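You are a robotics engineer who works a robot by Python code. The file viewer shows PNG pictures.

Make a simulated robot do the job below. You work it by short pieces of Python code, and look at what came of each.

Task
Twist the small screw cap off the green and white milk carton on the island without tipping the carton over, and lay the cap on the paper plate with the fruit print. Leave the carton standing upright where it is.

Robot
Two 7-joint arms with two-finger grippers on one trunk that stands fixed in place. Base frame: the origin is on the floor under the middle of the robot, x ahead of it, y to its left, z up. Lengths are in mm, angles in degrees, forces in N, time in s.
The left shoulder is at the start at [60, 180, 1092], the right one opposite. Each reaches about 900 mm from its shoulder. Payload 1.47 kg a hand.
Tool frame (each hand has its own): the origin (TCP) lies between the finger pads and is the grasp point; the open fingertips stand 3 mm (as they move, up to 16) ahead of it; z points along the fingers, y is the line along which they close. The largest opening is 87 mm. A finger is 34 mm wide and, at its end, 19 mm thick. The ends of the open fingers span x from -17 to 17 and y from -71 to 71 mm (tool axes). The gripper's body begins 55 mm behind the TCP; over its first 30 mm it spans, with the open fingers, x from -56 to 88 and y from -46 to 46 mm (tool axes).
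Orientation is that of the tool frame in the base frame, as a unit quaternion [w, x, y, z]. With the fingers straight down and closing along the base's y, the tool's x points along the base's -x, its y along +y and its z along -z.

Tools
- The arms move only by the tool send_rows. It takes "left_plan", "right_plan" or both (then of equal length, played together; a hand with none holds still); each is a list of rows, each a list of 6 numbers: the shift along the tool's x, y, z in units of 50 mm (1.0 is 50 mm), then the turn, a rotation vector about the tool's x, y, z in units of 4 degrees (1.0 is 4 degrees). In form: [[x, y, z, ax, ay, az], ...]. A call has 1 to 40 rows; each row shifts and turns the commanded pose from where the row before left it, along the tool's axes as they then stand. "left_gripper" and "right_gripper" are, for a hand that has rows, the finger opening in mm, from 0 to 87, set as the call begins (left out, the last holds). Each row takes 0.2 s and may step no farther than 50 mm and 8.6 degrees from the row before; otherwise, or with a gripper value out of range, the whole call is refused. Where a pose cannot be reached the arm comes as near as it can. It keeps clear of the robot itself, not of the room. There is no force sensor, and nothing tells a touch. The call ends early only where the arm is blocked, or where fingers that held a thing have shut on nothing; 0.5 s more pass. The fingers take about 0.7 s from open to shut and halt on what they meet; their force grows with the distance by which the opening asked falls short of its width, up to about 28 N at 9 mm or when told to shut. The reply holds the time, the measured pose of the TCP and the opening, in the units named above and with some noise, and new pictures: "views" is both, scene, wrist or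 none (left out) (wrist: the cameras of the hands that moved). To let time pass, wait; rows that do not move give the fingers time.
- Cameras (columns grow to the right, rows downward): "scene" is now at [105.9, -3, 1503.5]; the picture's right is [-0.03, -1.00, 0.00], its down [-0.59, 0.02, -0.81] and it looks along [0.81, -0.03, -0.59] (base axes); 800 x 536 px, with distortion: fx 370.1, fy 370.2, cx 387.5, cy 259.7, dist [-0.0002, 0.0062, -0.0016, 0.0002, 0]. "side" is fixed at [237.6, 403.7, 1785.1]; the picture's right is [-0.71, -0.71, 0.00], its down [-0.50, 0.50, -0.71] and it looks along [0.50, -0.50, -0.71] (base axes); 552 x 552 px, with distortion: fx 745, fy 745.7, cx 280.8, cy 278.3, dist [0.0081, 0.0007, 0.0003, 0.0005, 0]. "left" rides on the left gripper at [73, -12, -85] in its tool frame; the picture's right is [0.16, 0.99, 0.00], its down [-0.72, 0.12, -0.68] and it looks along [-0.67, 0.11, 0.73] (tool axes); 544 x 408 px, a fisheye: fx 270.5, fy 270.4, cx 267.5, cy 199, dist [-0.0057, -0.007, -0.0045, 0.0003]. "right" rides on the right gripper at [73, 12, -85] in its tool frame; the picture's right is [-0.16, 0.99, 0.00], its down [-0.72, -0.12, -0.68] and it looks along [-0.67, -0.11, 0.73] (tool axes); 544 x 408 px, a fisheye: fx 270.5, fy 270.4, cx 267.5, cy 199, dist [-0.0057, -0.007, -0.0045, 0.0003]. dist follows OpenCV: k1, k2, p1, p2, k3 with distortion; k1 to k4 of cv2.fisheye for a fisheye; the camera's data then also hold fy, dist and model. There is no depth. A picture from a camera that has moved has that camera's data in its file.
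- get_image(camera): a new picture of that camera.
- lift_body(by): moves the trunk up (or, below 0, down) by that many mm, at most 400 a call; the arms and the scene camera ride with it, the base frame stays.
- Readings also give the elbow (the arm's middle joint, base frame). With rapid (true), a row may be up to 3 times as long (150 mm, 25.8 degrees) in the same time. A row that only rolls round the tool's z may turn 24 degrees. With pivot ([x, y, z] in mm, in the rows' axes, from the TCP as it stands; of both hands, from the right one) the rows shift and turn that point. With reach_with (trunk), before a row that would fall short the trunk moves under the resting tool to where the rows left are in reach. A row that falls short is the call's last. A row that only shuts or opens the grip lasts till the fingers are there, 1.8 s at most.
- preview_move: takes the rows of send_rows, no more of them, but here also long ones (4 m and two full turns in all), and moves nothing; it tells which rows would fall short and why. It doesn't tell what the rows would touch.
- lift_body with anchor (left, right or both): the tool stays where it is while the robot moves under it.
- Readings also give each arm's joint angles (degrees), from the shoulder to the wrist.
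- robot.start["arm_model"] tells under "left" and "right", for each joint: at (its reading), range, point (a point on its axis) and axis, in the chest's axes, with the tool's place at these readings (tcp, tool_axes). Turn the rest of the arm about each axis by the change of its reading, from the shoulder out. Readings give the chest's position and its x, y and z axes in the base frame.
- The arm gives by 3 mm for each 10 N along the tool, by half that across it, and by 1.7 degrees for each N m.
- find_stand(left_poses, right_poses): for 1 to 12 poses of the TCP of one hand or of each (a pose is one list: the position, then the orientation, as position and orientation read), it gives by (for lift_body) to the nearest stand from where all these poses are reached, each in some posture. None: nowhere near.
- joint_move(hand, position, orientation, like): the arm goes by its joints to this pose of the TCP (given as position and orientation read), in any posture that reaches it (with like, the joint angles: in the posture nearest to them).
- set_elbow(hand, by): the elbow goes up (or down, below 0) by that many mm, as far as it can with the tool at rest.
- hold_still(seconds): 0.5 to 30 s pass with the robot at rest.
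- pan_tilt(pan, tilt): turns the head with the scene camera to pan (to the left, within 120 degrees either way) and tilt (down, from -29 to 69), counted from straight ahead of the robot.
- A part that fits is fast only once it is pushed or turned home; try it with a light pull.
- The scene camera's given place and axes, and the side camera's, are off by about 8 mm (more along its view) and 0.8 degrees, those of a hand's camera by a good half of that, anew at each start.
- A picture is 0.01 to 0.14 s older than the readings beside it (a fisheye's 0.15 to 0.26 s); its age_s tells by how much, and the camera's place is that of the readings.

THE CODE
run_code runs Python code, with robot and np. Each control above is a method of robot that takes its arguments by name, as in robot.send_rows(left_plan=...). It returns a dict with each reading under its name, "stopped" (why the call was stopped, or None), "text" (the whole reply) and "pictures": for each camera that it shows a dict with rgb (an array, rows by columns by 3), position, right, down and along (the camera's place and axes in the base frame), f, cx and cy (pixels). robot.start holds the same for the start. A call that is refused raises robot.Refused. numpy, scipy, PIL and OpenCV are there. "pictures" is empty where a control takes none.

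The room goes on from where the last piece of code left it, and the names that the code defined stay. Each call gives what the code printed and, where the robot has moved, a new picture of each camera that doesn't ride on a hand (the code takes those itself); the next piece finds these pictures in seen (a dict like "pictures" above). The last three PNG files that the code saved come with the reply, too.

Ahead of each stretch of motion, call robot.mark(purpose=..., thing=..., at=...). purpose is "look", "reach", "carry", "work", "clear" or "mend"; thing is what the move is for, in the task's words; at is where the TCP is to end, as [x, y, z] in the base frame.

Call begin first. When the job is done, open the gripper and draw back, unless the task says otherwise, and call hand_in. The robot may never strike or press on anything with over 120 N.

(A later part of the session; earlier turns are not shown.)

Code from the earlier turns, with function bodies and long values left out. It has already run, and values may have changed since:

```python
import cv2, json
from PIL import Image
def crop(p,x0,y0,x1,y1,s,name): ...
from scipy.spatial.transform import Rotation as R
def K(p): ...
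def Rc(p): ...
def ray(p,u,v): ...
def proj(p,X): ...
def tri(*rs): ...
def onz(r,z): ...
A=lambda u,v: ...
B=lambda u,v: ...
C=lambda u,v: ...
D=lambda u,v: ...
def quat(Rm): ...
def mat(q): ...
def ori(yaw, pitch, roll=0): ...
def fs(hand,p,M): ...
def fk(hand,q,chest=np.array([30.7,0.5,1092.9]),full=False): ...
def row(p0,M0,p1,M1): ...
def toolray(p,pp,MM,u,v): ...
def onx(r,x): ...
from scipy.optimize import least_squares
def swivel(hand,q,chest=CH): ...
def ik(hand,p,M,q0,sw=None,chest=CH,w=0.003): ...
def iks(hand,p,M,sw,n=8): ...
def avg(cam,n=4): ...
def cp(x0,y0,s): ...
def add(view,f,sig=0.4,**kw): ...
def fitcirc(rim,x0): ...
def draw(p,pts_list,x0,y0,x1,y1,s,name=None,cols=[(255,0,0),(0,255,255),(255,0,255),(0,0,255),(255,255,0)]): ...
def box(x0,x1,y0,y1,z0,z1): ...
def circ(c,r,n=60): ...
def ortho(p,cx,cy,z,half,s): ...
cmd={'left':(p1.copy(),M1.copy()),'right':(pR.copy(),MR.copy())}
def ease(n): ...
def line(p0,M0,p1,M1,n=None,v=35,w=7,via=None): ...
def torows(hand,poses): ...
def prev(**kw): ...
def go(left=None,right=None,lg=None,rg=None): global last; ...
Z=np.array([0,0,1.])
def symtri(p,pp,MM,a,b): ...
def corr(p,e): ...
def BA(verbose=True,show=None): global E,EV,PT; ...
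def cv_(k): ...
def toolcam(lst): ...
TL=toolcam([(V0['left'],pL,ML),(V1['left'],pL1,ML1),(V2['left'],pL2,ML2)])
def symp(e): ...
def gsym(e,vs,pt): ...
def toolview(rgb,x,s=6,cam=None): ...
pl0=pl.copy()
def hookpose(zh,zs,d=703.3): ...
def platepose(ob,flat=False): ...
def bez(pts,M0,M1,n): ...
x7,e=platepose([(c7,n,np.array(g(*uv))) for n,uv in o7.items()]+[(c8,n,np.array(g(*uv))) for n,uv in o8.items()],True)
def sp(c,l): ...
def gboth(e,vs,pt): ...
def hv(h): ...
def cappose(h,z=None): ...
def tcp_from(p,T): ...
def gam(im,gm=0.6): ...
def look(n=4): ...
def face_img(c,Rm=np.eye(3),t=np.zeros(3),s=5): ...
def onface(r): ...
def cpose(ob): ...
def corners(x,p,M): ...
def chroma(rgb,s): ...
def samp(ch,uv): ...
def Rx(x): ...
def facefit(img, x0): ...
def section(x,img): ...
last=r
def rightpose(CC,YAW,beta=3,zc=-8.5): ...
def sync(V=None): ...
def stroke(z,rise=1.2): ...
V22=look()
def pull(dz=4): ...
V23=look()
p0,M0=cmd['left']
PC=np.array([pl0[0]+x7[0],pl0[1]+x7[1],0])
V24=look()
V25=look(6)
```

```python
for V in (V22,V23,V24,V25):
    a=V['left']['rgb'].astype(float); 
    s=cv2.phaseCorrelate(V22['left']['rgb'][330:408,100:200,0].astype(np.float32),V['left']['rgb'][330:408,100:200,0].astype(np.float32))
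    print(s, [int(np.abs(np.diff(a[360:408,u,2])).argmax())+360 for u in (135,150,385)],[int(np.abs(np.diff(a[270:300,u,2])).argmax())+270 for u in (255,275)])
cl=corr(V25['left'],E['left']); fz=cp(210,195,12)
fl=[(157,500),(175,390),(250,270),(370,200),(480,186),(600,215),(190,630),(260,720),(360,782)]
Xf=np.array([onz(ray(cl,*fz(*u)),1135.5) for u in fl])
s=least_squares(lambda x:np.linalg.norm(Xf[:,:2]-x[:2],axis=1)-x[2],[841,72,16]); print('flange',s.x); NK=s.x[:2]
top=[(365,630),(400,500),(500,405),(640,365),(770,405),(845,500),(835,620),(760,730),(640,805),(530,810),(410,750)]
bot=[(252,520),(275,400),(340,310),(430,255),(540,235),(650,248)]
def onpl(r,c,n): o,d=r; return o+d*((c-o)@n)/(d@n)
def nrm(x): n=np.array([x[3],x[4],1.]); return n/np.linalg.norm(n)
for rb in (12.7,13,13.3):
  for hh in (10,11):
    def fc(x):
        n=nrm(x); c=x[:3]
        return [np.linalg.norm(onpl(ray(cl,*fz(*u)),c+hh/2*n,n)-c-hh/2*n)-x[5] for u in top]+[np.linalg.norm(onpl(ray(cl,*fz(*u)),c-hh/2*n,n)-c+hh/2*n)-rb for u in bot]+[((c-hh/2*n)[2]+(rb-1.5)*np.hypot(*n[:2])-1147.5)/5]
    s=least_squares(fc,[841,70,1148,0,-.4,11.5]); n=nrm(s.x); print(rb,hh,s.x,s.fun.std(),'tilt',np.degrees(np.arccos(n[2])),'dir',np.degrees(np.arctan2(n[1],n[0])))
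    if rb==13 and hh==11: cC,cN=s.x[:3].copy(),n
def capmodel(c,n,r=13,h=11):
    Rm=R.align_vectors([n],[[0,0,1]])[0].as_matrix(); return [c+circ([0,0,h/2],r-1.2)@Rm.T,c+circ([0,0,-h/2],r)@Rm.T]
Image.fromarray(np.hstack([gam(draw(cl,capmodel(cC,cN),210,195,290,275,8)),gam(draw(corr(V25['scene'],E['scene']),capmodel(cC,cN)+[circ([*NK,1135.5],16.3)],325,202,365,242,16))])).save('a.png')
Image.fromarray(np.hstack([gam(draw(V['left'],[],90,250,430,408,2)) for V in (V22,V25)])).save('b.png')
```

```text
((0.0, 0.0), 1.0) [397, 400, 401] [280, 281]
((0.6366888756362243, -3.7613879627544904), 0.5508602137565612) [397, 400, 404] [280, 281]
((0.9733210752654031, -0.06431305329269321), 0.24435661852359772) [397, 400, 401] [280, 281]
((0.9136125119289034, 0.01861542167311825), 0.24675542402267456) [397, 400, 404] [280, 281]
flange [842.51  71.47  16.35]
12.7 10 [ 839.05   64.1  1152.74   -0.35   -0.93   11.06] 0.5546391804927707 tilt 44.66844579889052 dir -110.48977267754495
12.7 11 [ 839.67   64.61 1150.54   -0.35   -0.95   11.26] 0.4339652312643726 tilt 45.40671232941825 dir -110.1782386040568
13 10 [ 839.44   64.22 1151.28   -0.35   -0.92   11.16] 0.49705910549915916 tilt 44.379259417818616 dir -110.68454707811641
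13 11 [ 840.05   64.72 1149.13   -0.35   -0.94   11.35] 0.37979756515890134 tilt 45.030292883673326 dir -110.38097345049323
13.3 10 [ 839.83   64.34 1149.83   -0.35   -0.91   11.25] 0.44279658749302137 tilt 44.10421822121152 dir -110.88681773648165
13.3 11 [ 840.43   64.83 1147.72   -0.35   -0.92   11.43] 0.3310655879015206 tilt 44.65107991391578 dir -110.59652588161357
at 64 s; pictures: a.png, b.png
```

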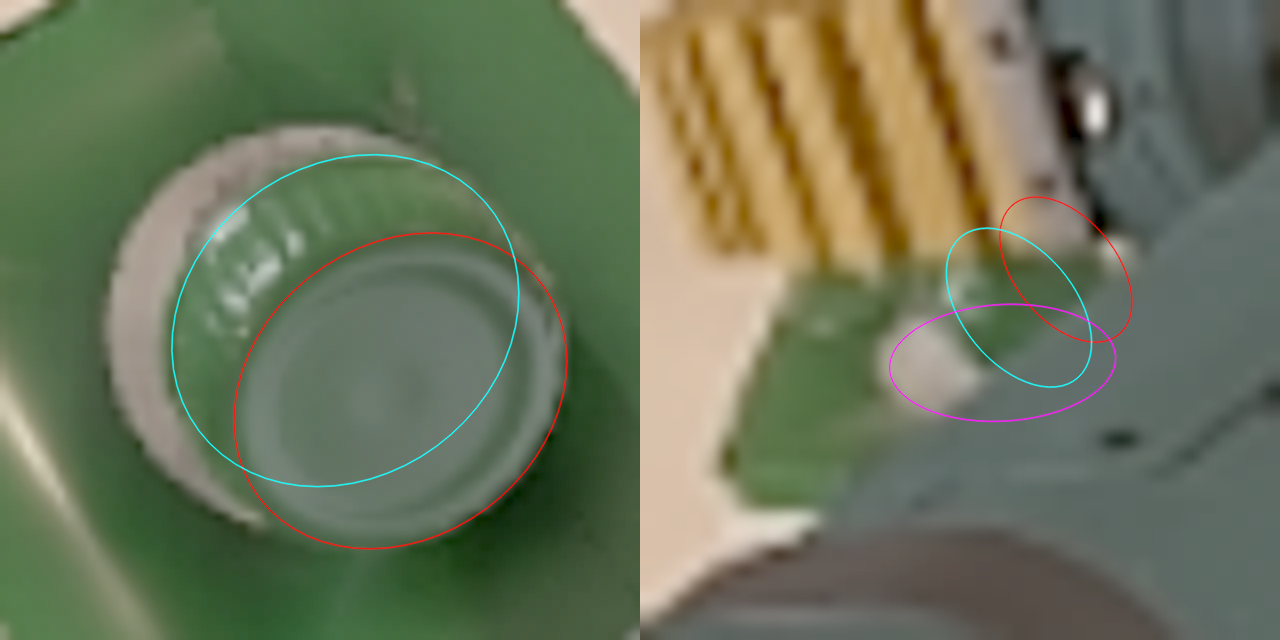

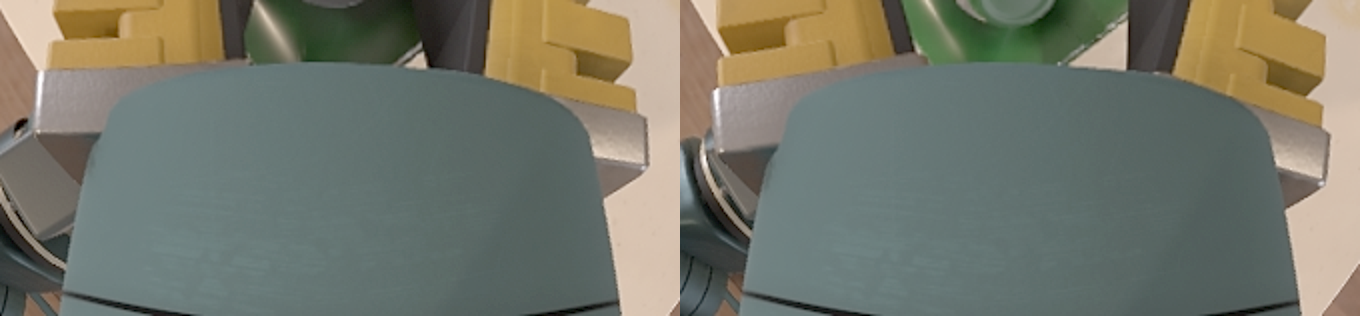

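```python
Mg2=ori(45,22); pg2=cC-Mg2@np.array([-9,0,1.3]); print(pg2)
sync(V25)
ps=line(*cmd['left'],pg2,Mg2,n=6,via=pg2+18*Z)
t=prev(left=ps); print(t)
if t.startswith('every'):
    robot.mark(purpose='mend',thing='screw cap, fallen back onto the neck',at=pg2.tolist())
    go(left=ps)
    V26=look(6); c26=corr(V26['left'],E['left'])
    Image.fromarray(np.hstack([gam(draw(c26,[],185,130,345,290,4)),gam(draw(c26,capmodel(cC,cN)+[circ([*NK,1135.5],16.3)],185,130,345,290,4))])).save('a.png')
    Image.fromarray(gam(draw(c26,[],215,165,305,255,12))).save('b.png')
```

```text
[ 841.58   66.25 1157.96]
every row is in reach
left t 66.0 pos [841.6, 67.3, 1158.4] err [0.02 1.05 0.44] rot [-0.06 -0.06 -0.09] grip 49.4 q [-11.6, 83.5, 45.3, 25.9, 48.8, -77.6, 86.4]
tcp [ 839.98   66.13 1157.87]
at 66 s; pictures: scene, side, c.png, a.png, b.png
```

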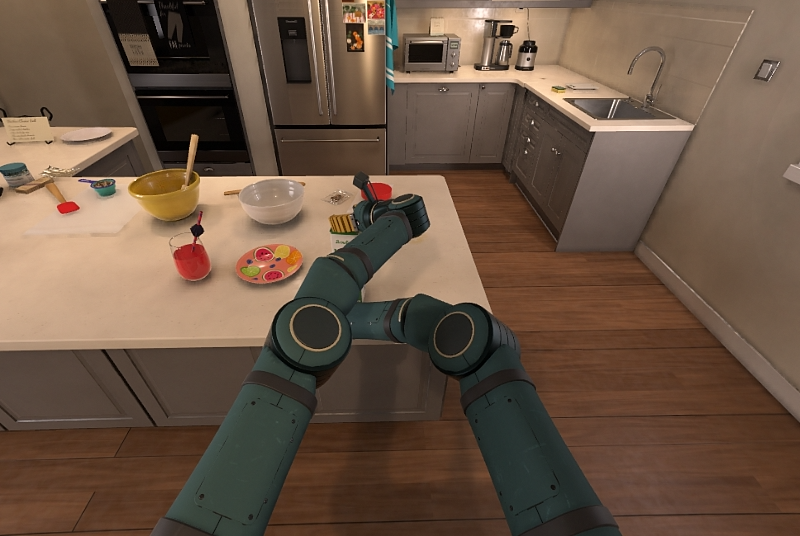

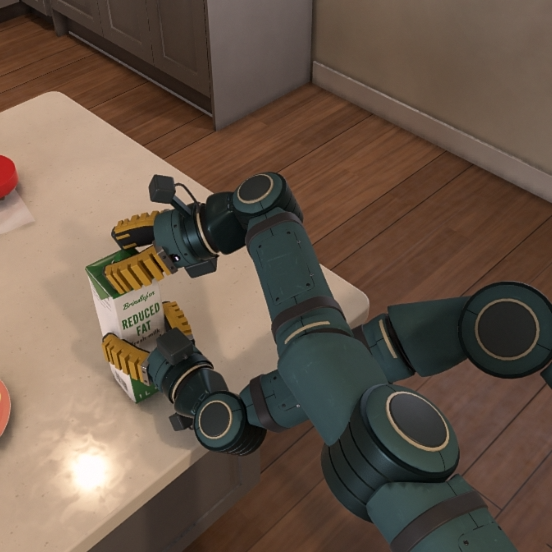

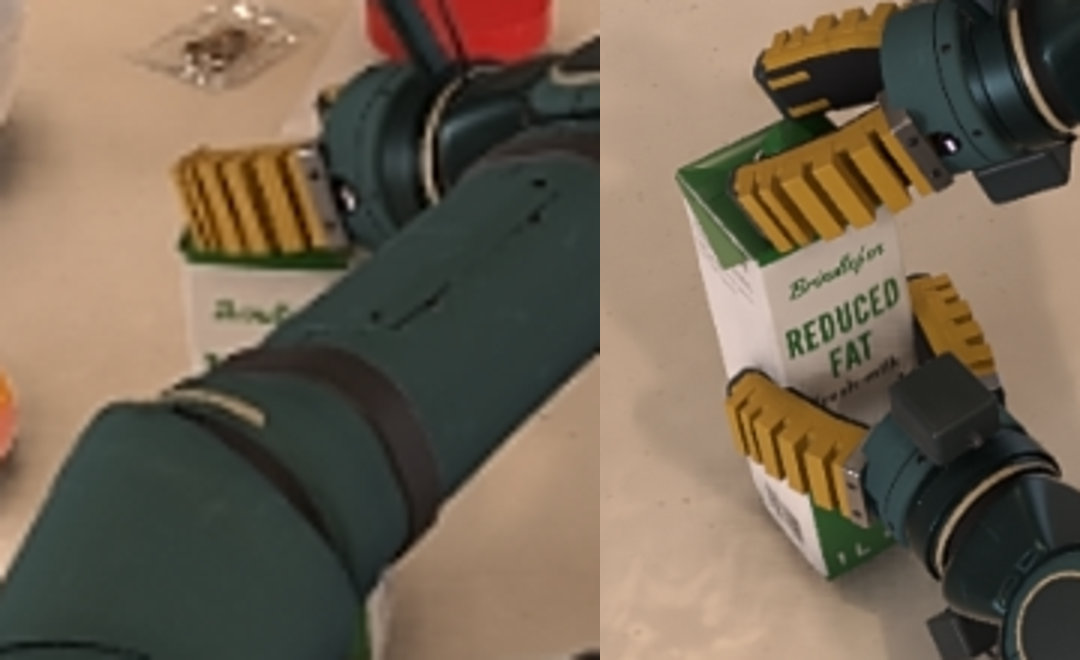

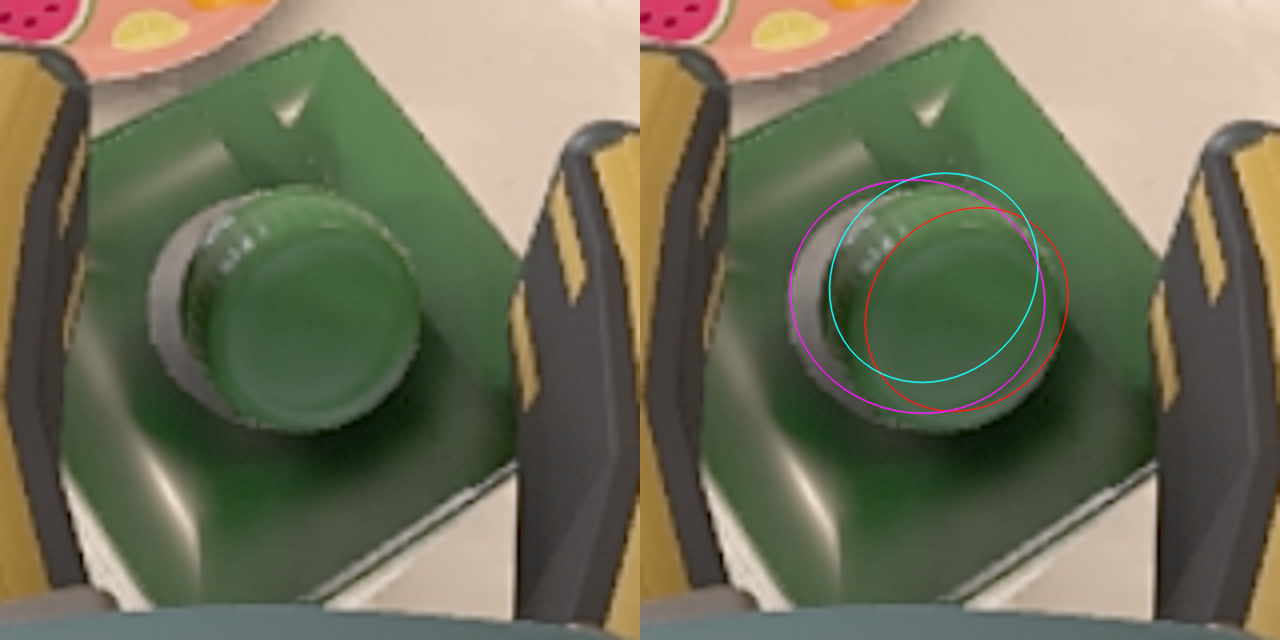

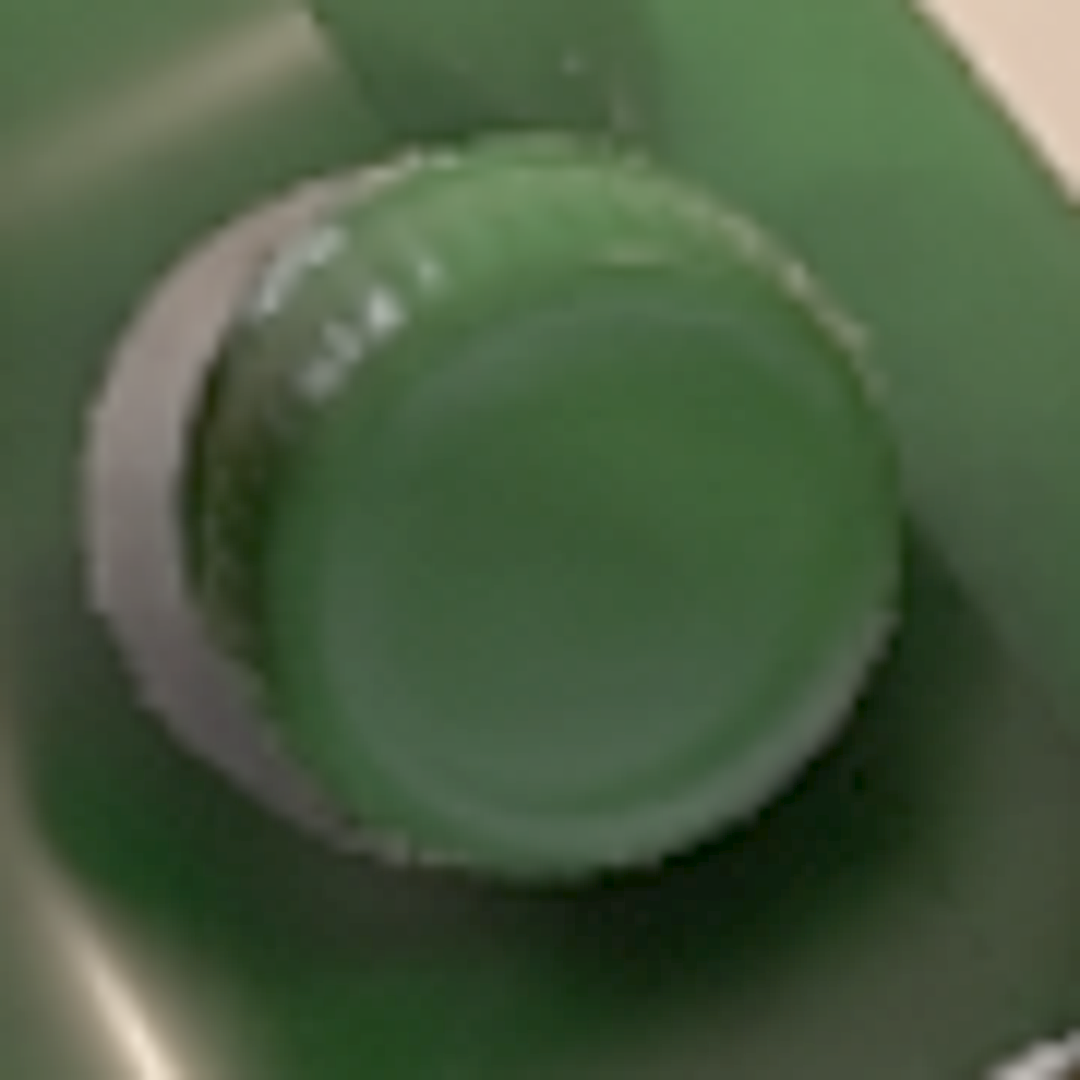

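```python
go(left=[cmd['left']]*6,lg=18)
V27=look(4); c27=corr(V27['left'],E['left'])
Image.fromarray(gam(draw(c27,[],185,130,345,290,6))).save('a.png')
```

```text
left t 67.8 pos [841.2, 67.5, 1158.6] err [-0.38  1.25  0.64] rot [ 0.03 -0.02 -0.03] grip 24.3 q [-11.6, 83.5, 45.3, 25.9, 48.8, -77.7, 86.4]
tcp [ 839.6    66.33 1158.06]
at 68 s; pictures: scene, side, c.png, b.png, a.png
```

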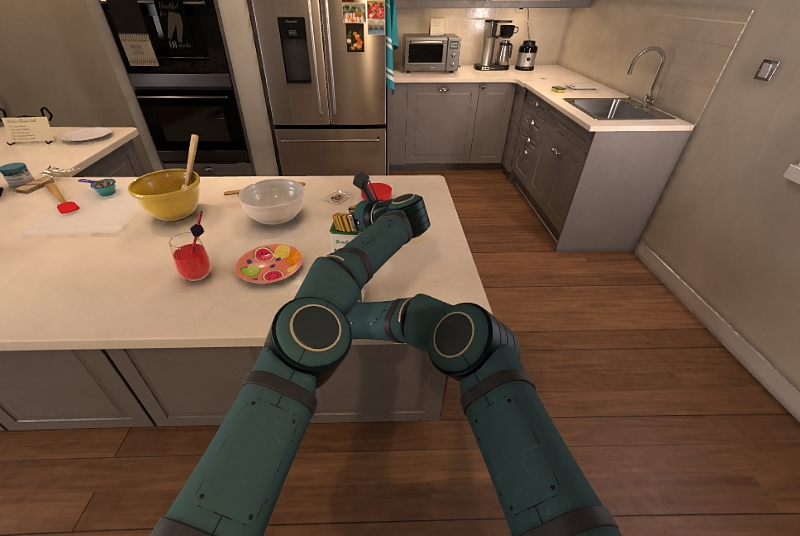

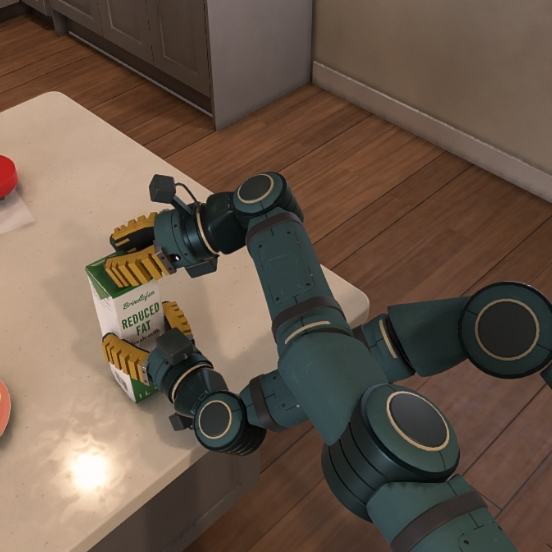

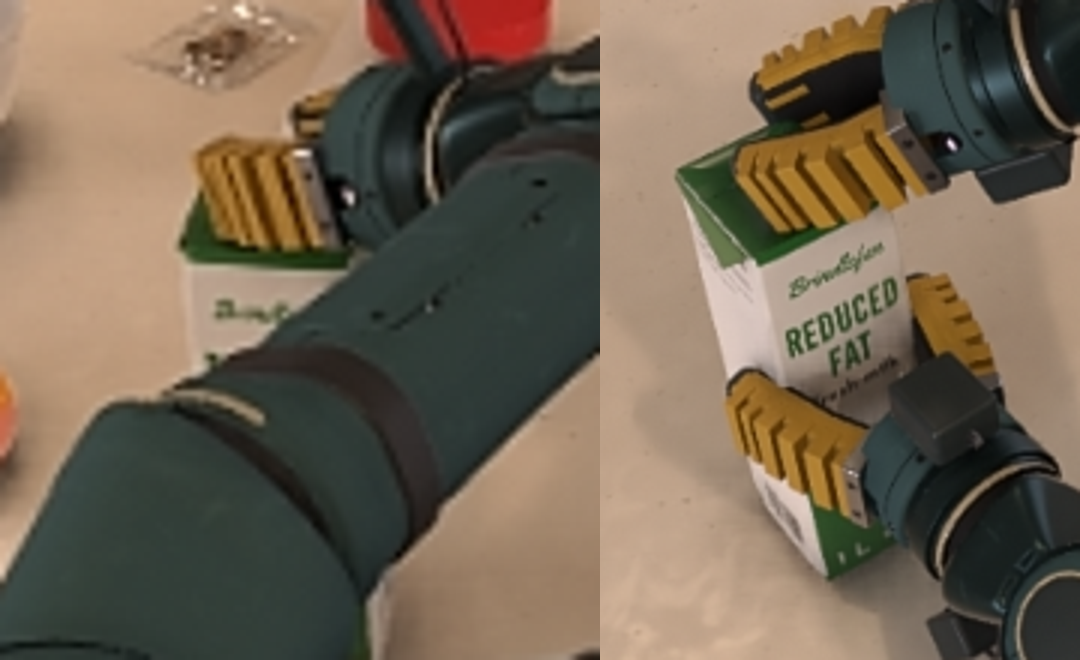

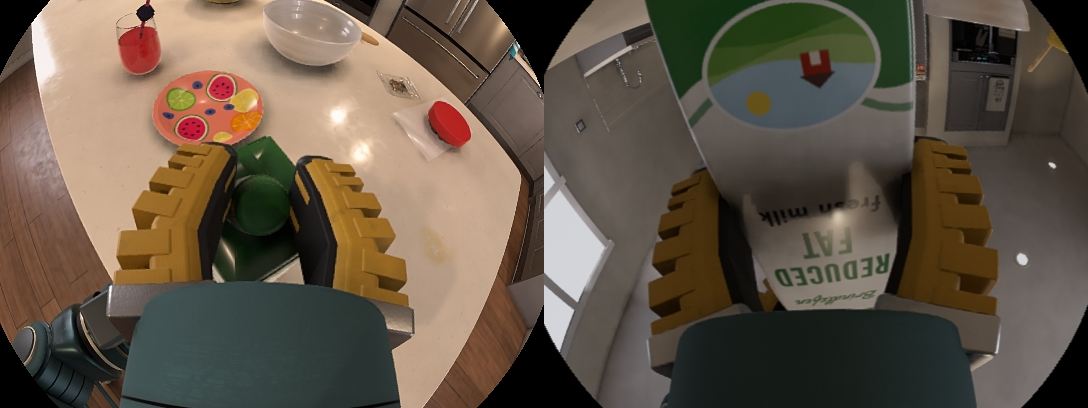

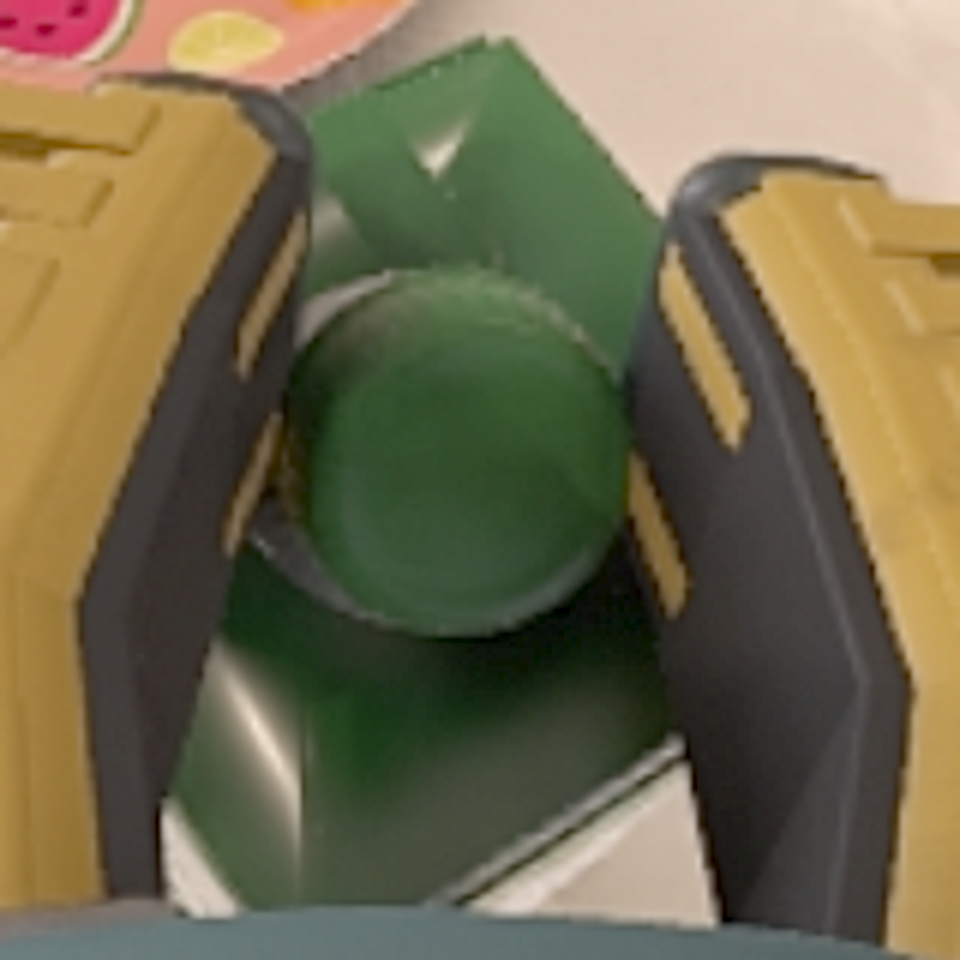

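```python
sync(V27); p0,M0=cmd['left']
robot.mark(purpose='carry',thing='screw cap to the paper plate',at=[917,310,938])
go(left=line(p0,M0,p0+24*Z+2*hv(-110),M0,n=6))
V28=look(4); c28=corr(V28['left'],E['left'])
Image.fromarray(gam(draw(c28,[],185,130,345,290,6))).save('a.png')
```

```text
left t 69.4 pos [839.9, 63.8, 1182.9] err [ 0.19 -1.23  0.57] rot [0. 0. 0.] grip 24.3 q [-14.1, 83.5, 45.9, 21.0, 49.6, -76.9, 82.6]
tcp [ 840.27   63.14 1181.98]
at 69 s; pictures: scene, side, c.png, b.png, a.png
```

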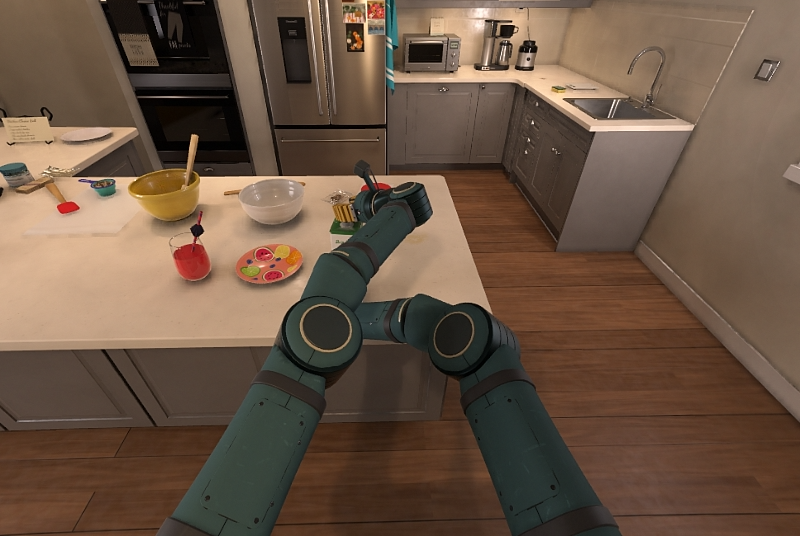

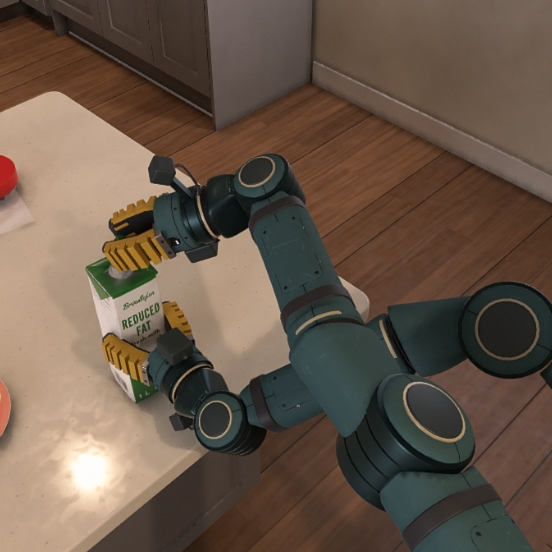

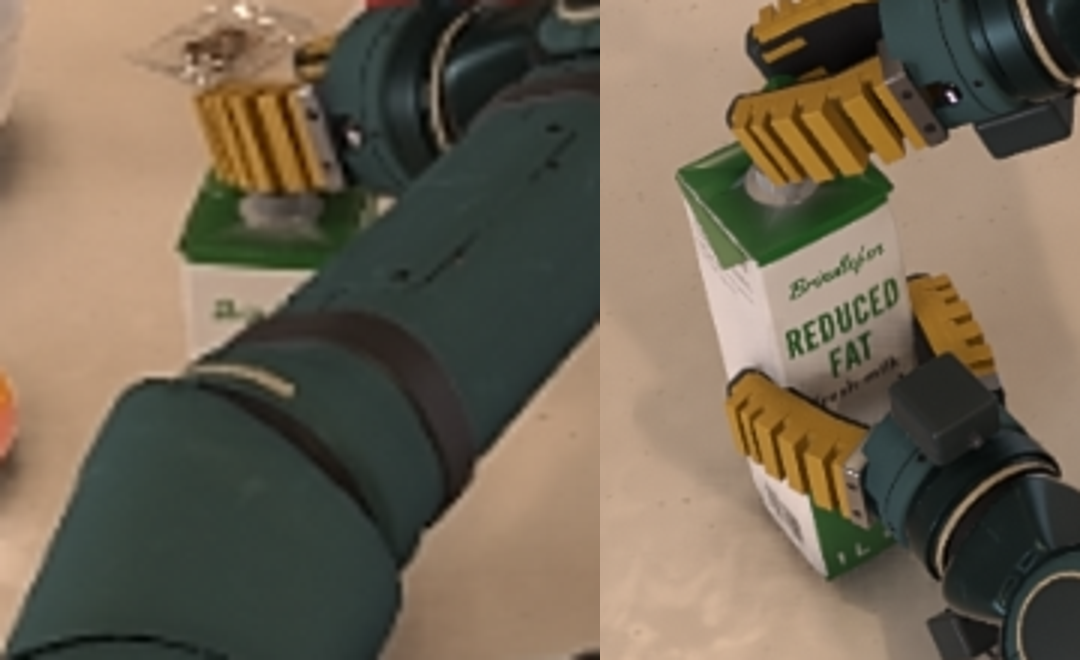

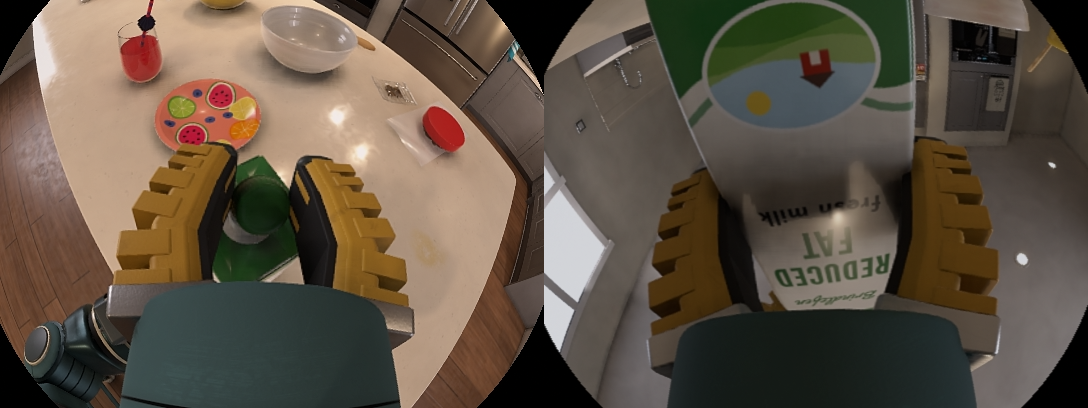

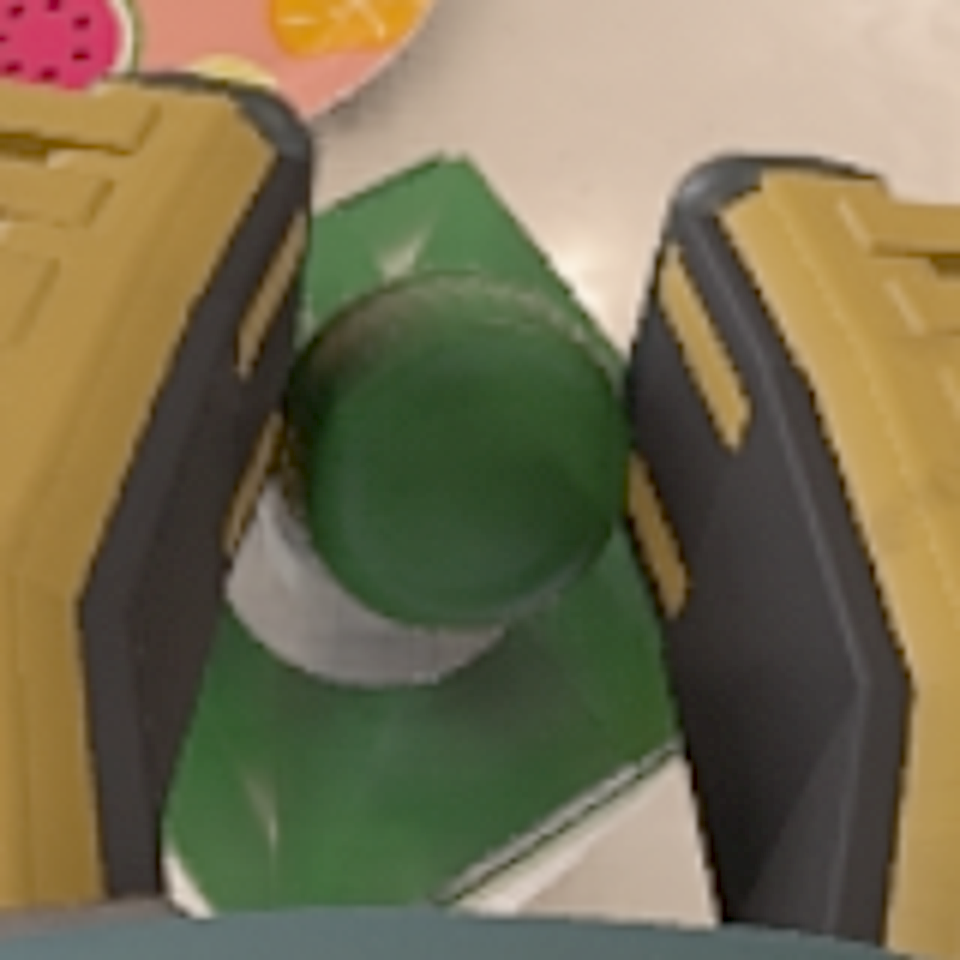

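```python
SH=np.array([60.3,180.3,0]); hd=np.degrees(np.arctan2(PC[1]-SH[1],PC[0]-SH[0])); U=hv(hd); print(np.linalg.norm(PC-SH),hd)
Mp=ori(hd,27); pp=SH+874*U+941*Z; pa=SH+866*U+1102*Z
sync(V28); p0,M0=cmd['left']; cmd['right']=(np.array(last['right_position']),mat(last['right_orientation']))
n=16
psL=bez([p0,p0+[10,110,10],pa+[-20,-50,70],pa],M0,Mp,n)
r0_,Mr0=cmd['right']; pback=np.array([630,-70,1170.])
psR=[cmd['right']]*3+bez([r0_,r0_-110*hv(-5),[660,30,1080],pback],Mr0,ori(10,15,180),n-3)
print([np.abs(np.linalg.norm(np.array(torows(h,p)).reshape(-1,2,3),axis=2)).max(0) for h,p in (('left',psL),('right',psR))])
t=prev(left=psL,right=psR); print(t)
if t.startswith('every'):
    robot.mark(purpose='carry',thing='screw cap to the paper plate; the other hand lets go of the carton',at=pp.tolist())
    go(left=psL,right=psR,rg=87)
    V29={c:avg(c,3) for c in ['scene','side','left']}
    crop(V29['left'],0,0,544,408,2,'a.png'); crop(V29['side'],60,225,210,415,5,'b.png')
```

```text
924.8989466323129 8.607956385330668
[array([0.46, 0.66]), array([0.66, 0.48])]
every row is in reach
left t 73.1 pos [916.9, 310.9, 1101.5] err [ 0.35  0.98 -0.5 ] rot [-0.05 -0.17  0.5 ] grip 24.3 q [20.4, 77.2, 56.4, 31.5, 74.0, -28.3, 35.6]
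right t 73.1 pos [630.2, -71.1, 1168.6] err [ 0.2 -1.1 -1.4] rot [ 0.18  0.1  -0.45] grip 87.3 q [17.4, 34.9, 36.4, 123.7, 19.2, -51.2, -49.4]
at 73 s; pictures: scene, side, a.png, b.png
```

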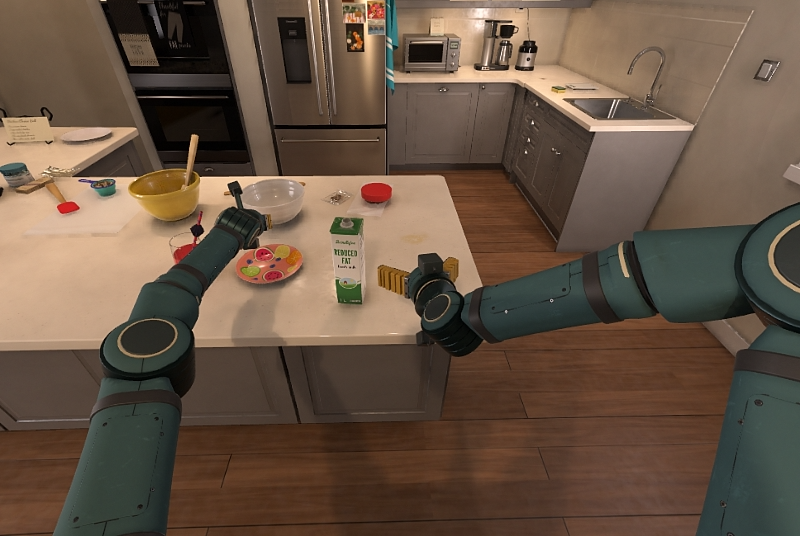

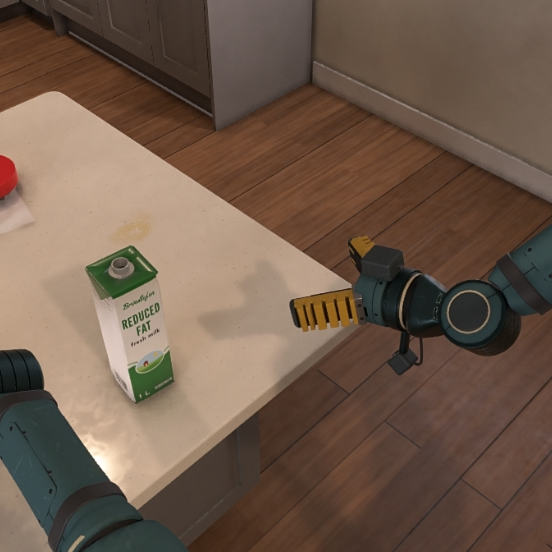

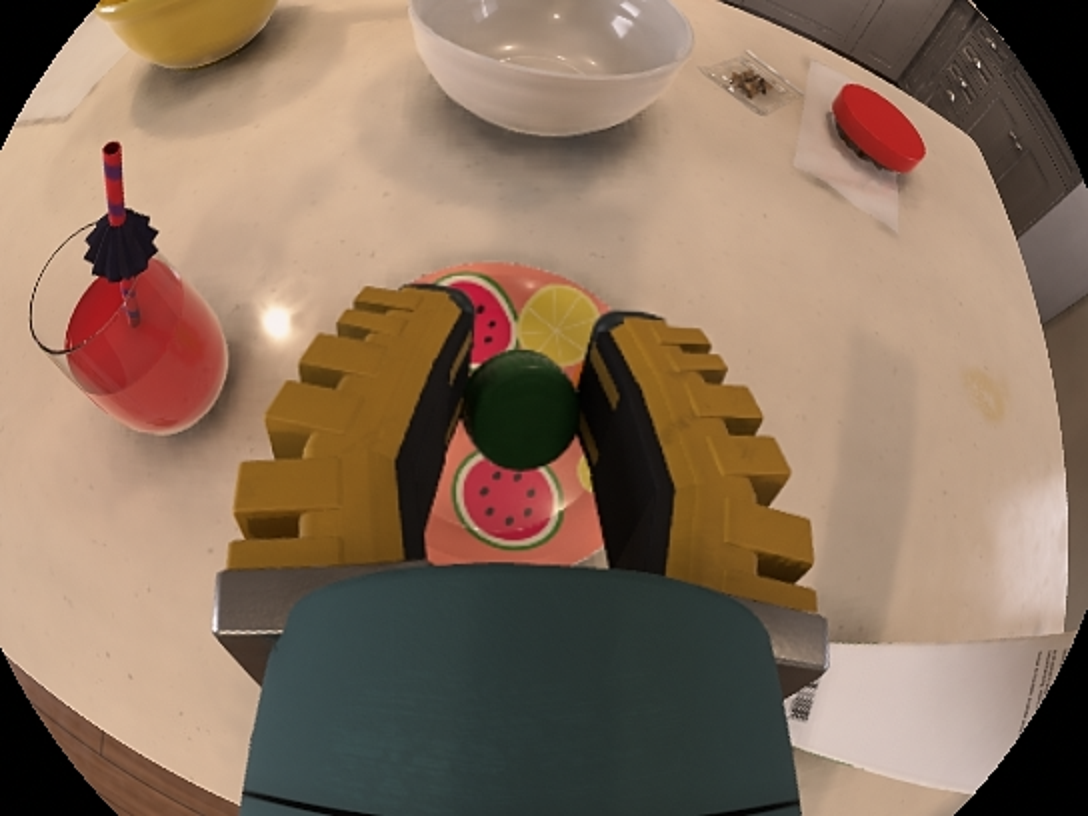

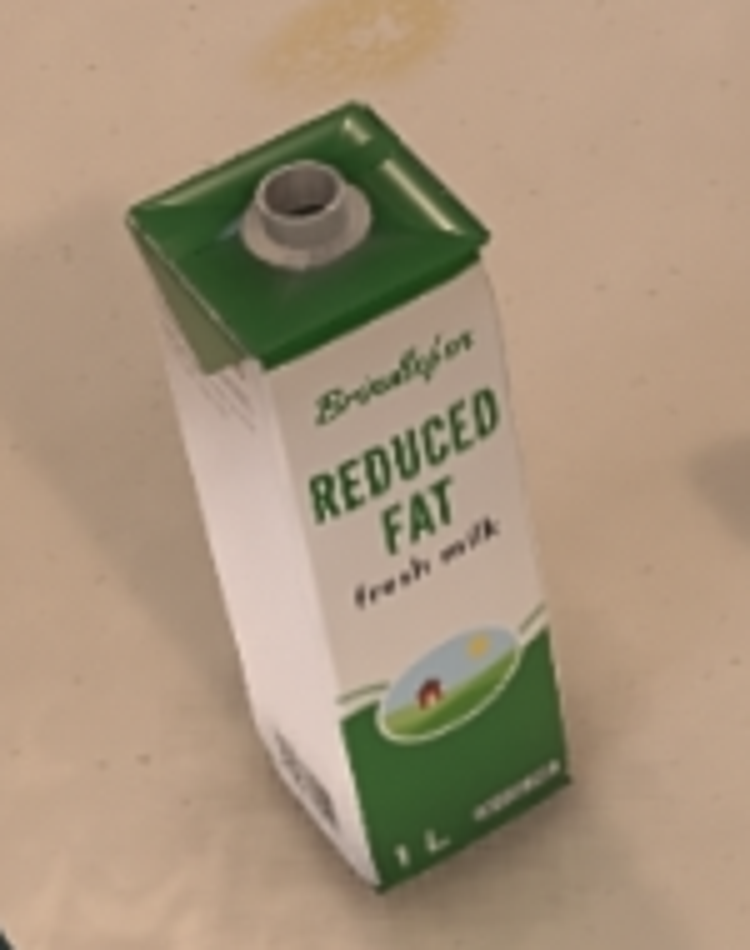

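```python
r=robot.lift_body(by=-135); last=r; print(r['text'])
V30={'left':avg('left',2)}; sync(V30); print(cmd['left'][0])
ps=line(*cmd['left'],pp,Mp,n=6,via=pp+18*Z)
t=prev(left=ps); print(t)
if last['left_grip_width']>22.5 and t.startswith('every'):
    go(left=ps+[ps[-1]])
V31={c:avg(c,3) for c in ['scene','side','left']}; c31=corr(V31['left'],E['left']); print(tcp_from(V31['left'],TL)[0],pp)
_=draw(c31,[circ([PC[0],PC[1],930.5],95)],0,0,544,408,2,'a.png')
crop(V31['scene'],205,175,315,255,8,'b.png')
```

```text
t: 75.2
left_position: [914.2, 311.1, 967.0]
left_orientation: [-0.039, 0.849, 0.067, 0.522]
left_grip_width: 24.3
left_joint angles: [20.6, 77.5, 58.0, 31.6, 72.7, -28.8, 35.5]
left_elbow: [408.1, 291.4, 1061.0]
right_position: [630.1, -69.6, 1034.9]
right_orientation: [0.607, -0.065, 0.79, 0.052]
right_grip_width: 87.3
right_joint angles: [17.2, 34.8, 36.2, 123.7, 19.2, -51.2, -49.3]
right_elbow: [290.6, -321.0, 1287.0]
trunk travel left (down, up): [-37.0, 193.0]
chest position: [30.6, 0.5, 1038.0]
chest axes: [[1.0, 0.0, 0.0001], [0.0, 1.0, 0.0], [-0.0001, 0.0, 1.0]]
head pan, tilt: [-1.8, 36.0]
[914.85 311.46 966.72]
every row is in reach
left t 76.9 pos [924.4, 310.9, 941.2] err [-0.05 -0.21  0.2 ] rot [ 0.4  -0.08 -0.03] grip 24.3 q [16.0, 83.7, 61.8, 18.1, 79.3, -26.1, 21.3]
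[925.6  311.03 940.23] [924.45 311.11 941.  ]
at 77 s; pictures: scene, side, a.png, b.png
```

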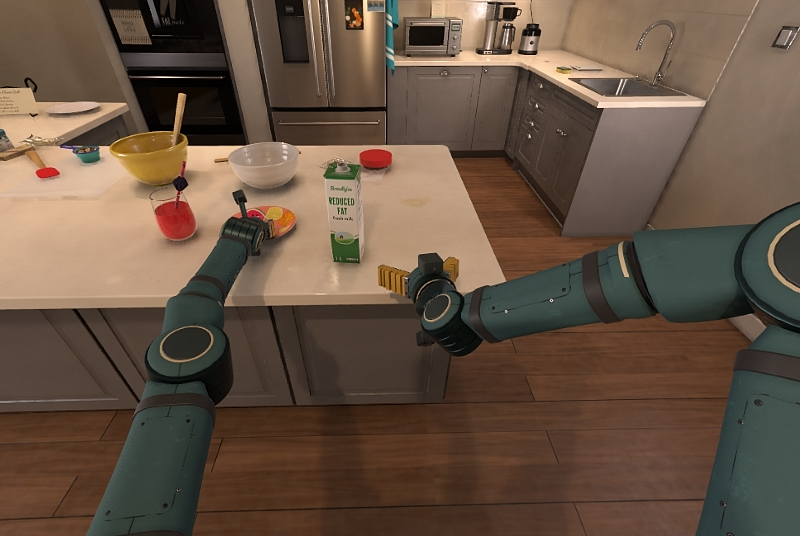

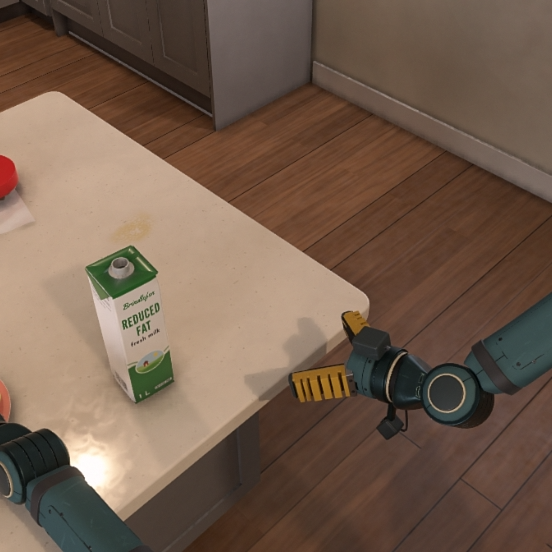

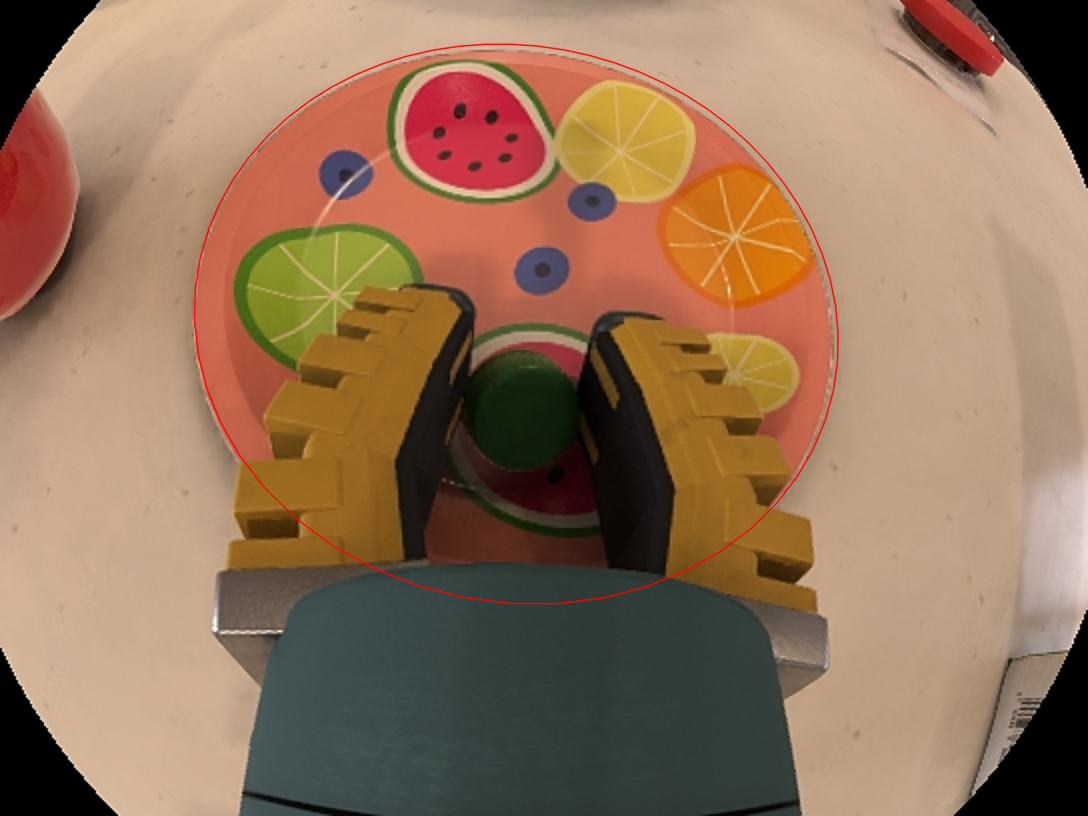

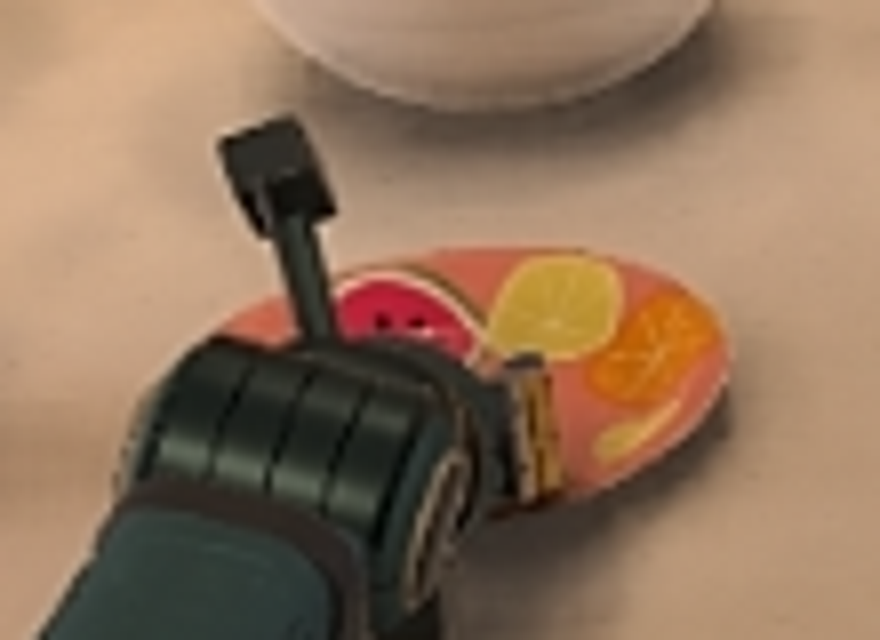

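```python
robot.mark(purpose='clear',thing='screw cap on the paper plate',at=[700,290,1110])
go(left=[cmd['left']]*4,lg=37)
V32={c:avg(c,3) for c in ['left']}; c32=corr(V32['left'],E['left'])
Image.fromarray(gam(draw(c32,[circ([PC[0],PC[1],930.5],95)],0,0,544,408,2),.75)).save('a.png')
```

```text
left t 78.2 pos [924.3, 310.9, 941.2] err [-0.15 -0.21  0.2 ] rot [-0.22 -0.03 -0.13] grip 38.3 q [16.0, 83.8, 62.3, 17.8, 79.8, -26.2, 20.8]
at 78 s; pictures: scene, side, a.png
```

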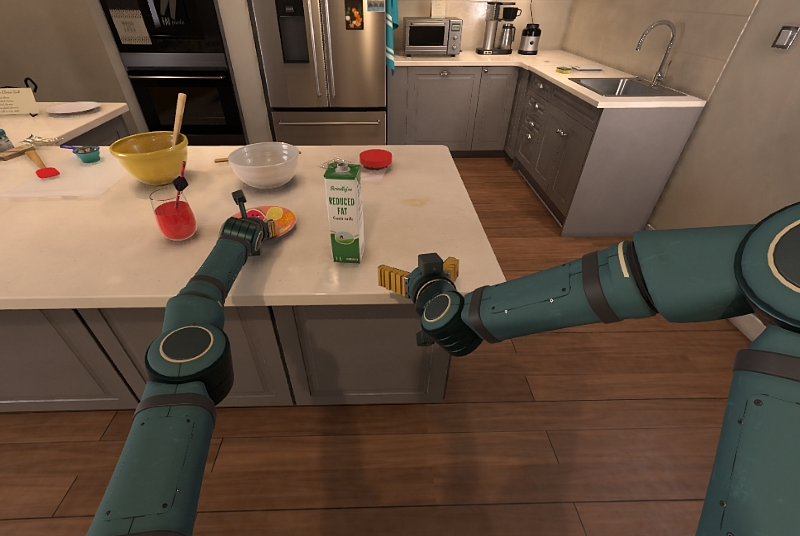

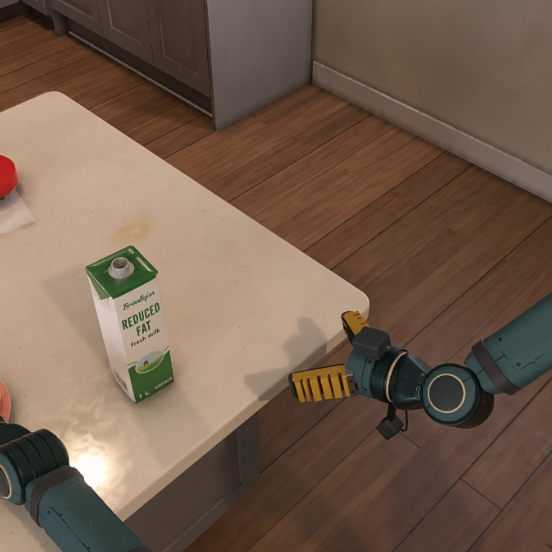

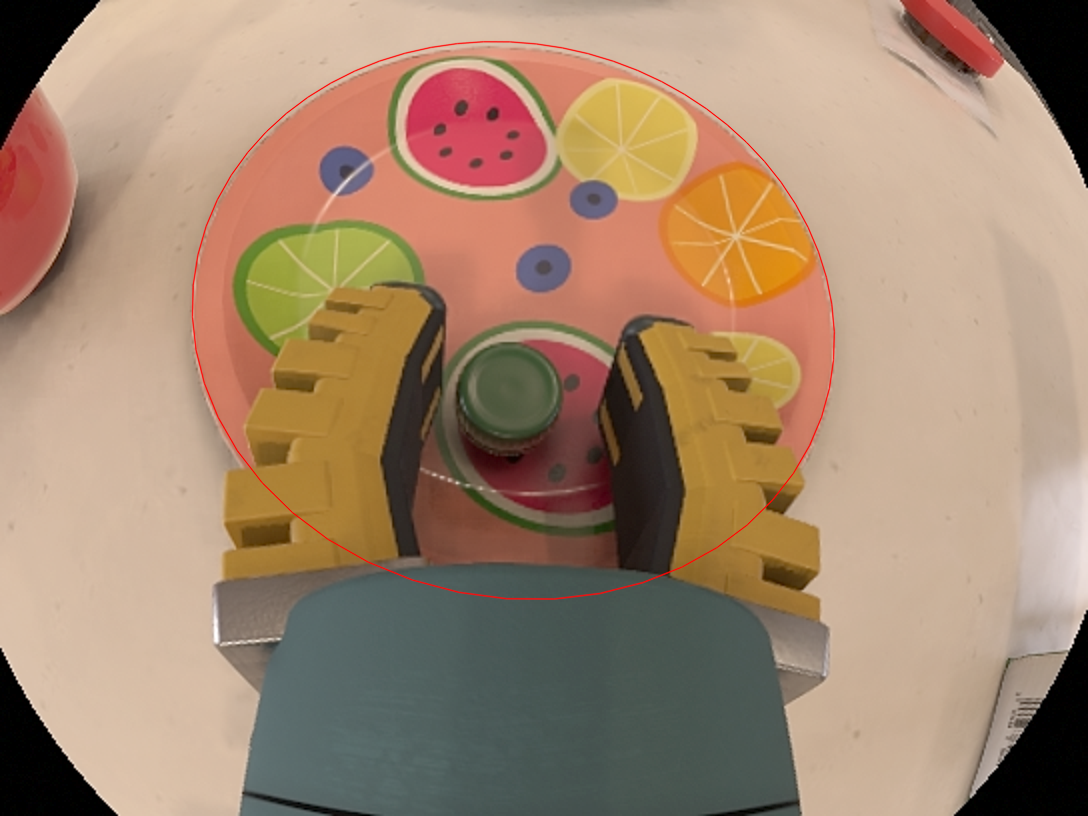

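```python
p0,M0=cmd['left']
go(left=line(p0,M0,p0+45*Z-6*U,M0,n=4))
p0=cmd['left'][0]
ps=line(p0,M0,[690,350,1110],ori(hd,20),via=p0+[-50,0,90])
robot.mark(purpose='clear',thing='screw cap on the paper plate',at=[690,350,1110])
t=prev(left=ps); print(t)
if t.startswith('every'): go(left=ps,lg=87)
VF={c:avg(c,5) for c in ['scene','side','left']}
crop(VF['left'],0,0,544,408,2,'a.png'); crop(VF['scene'],130,130,410,280,4,'b.png')
cf=corr(VF['left'],E['left'])
im=ortho(cf,PC[0],PC[1],930.5,150,3)
cv2.circle(im,(450,450),285,(0,255,255),1); cv2.circle(im,(int(450+3*x7[1]),int(450+3*x7[0])),285,(255,0,0),1); Image.fromarray(im).save('c.png')
```

```text
left t 79.4 pos [918.9, 311.5, 985.4] err [ 0.38  1.28 -0.6 ] rot [-0.12 -0.02 -0.07] grip 38.3 q [18.6, 77.6, 60.3, 27.1, 77.2, -30.0, 28.1]
every row is in reach
left t 82.4 pos [689.2, 349.7, 1111.8] err [-0.8 -0.3  1.8] rot [0.29 0.28 0.15] grip 87.5 q [60.9, 37.5, 70.9, 103.4, 48.4, -35.9, 84.8]
at 82 s; pictures: scene, side, a.png, b.png, c.png
```

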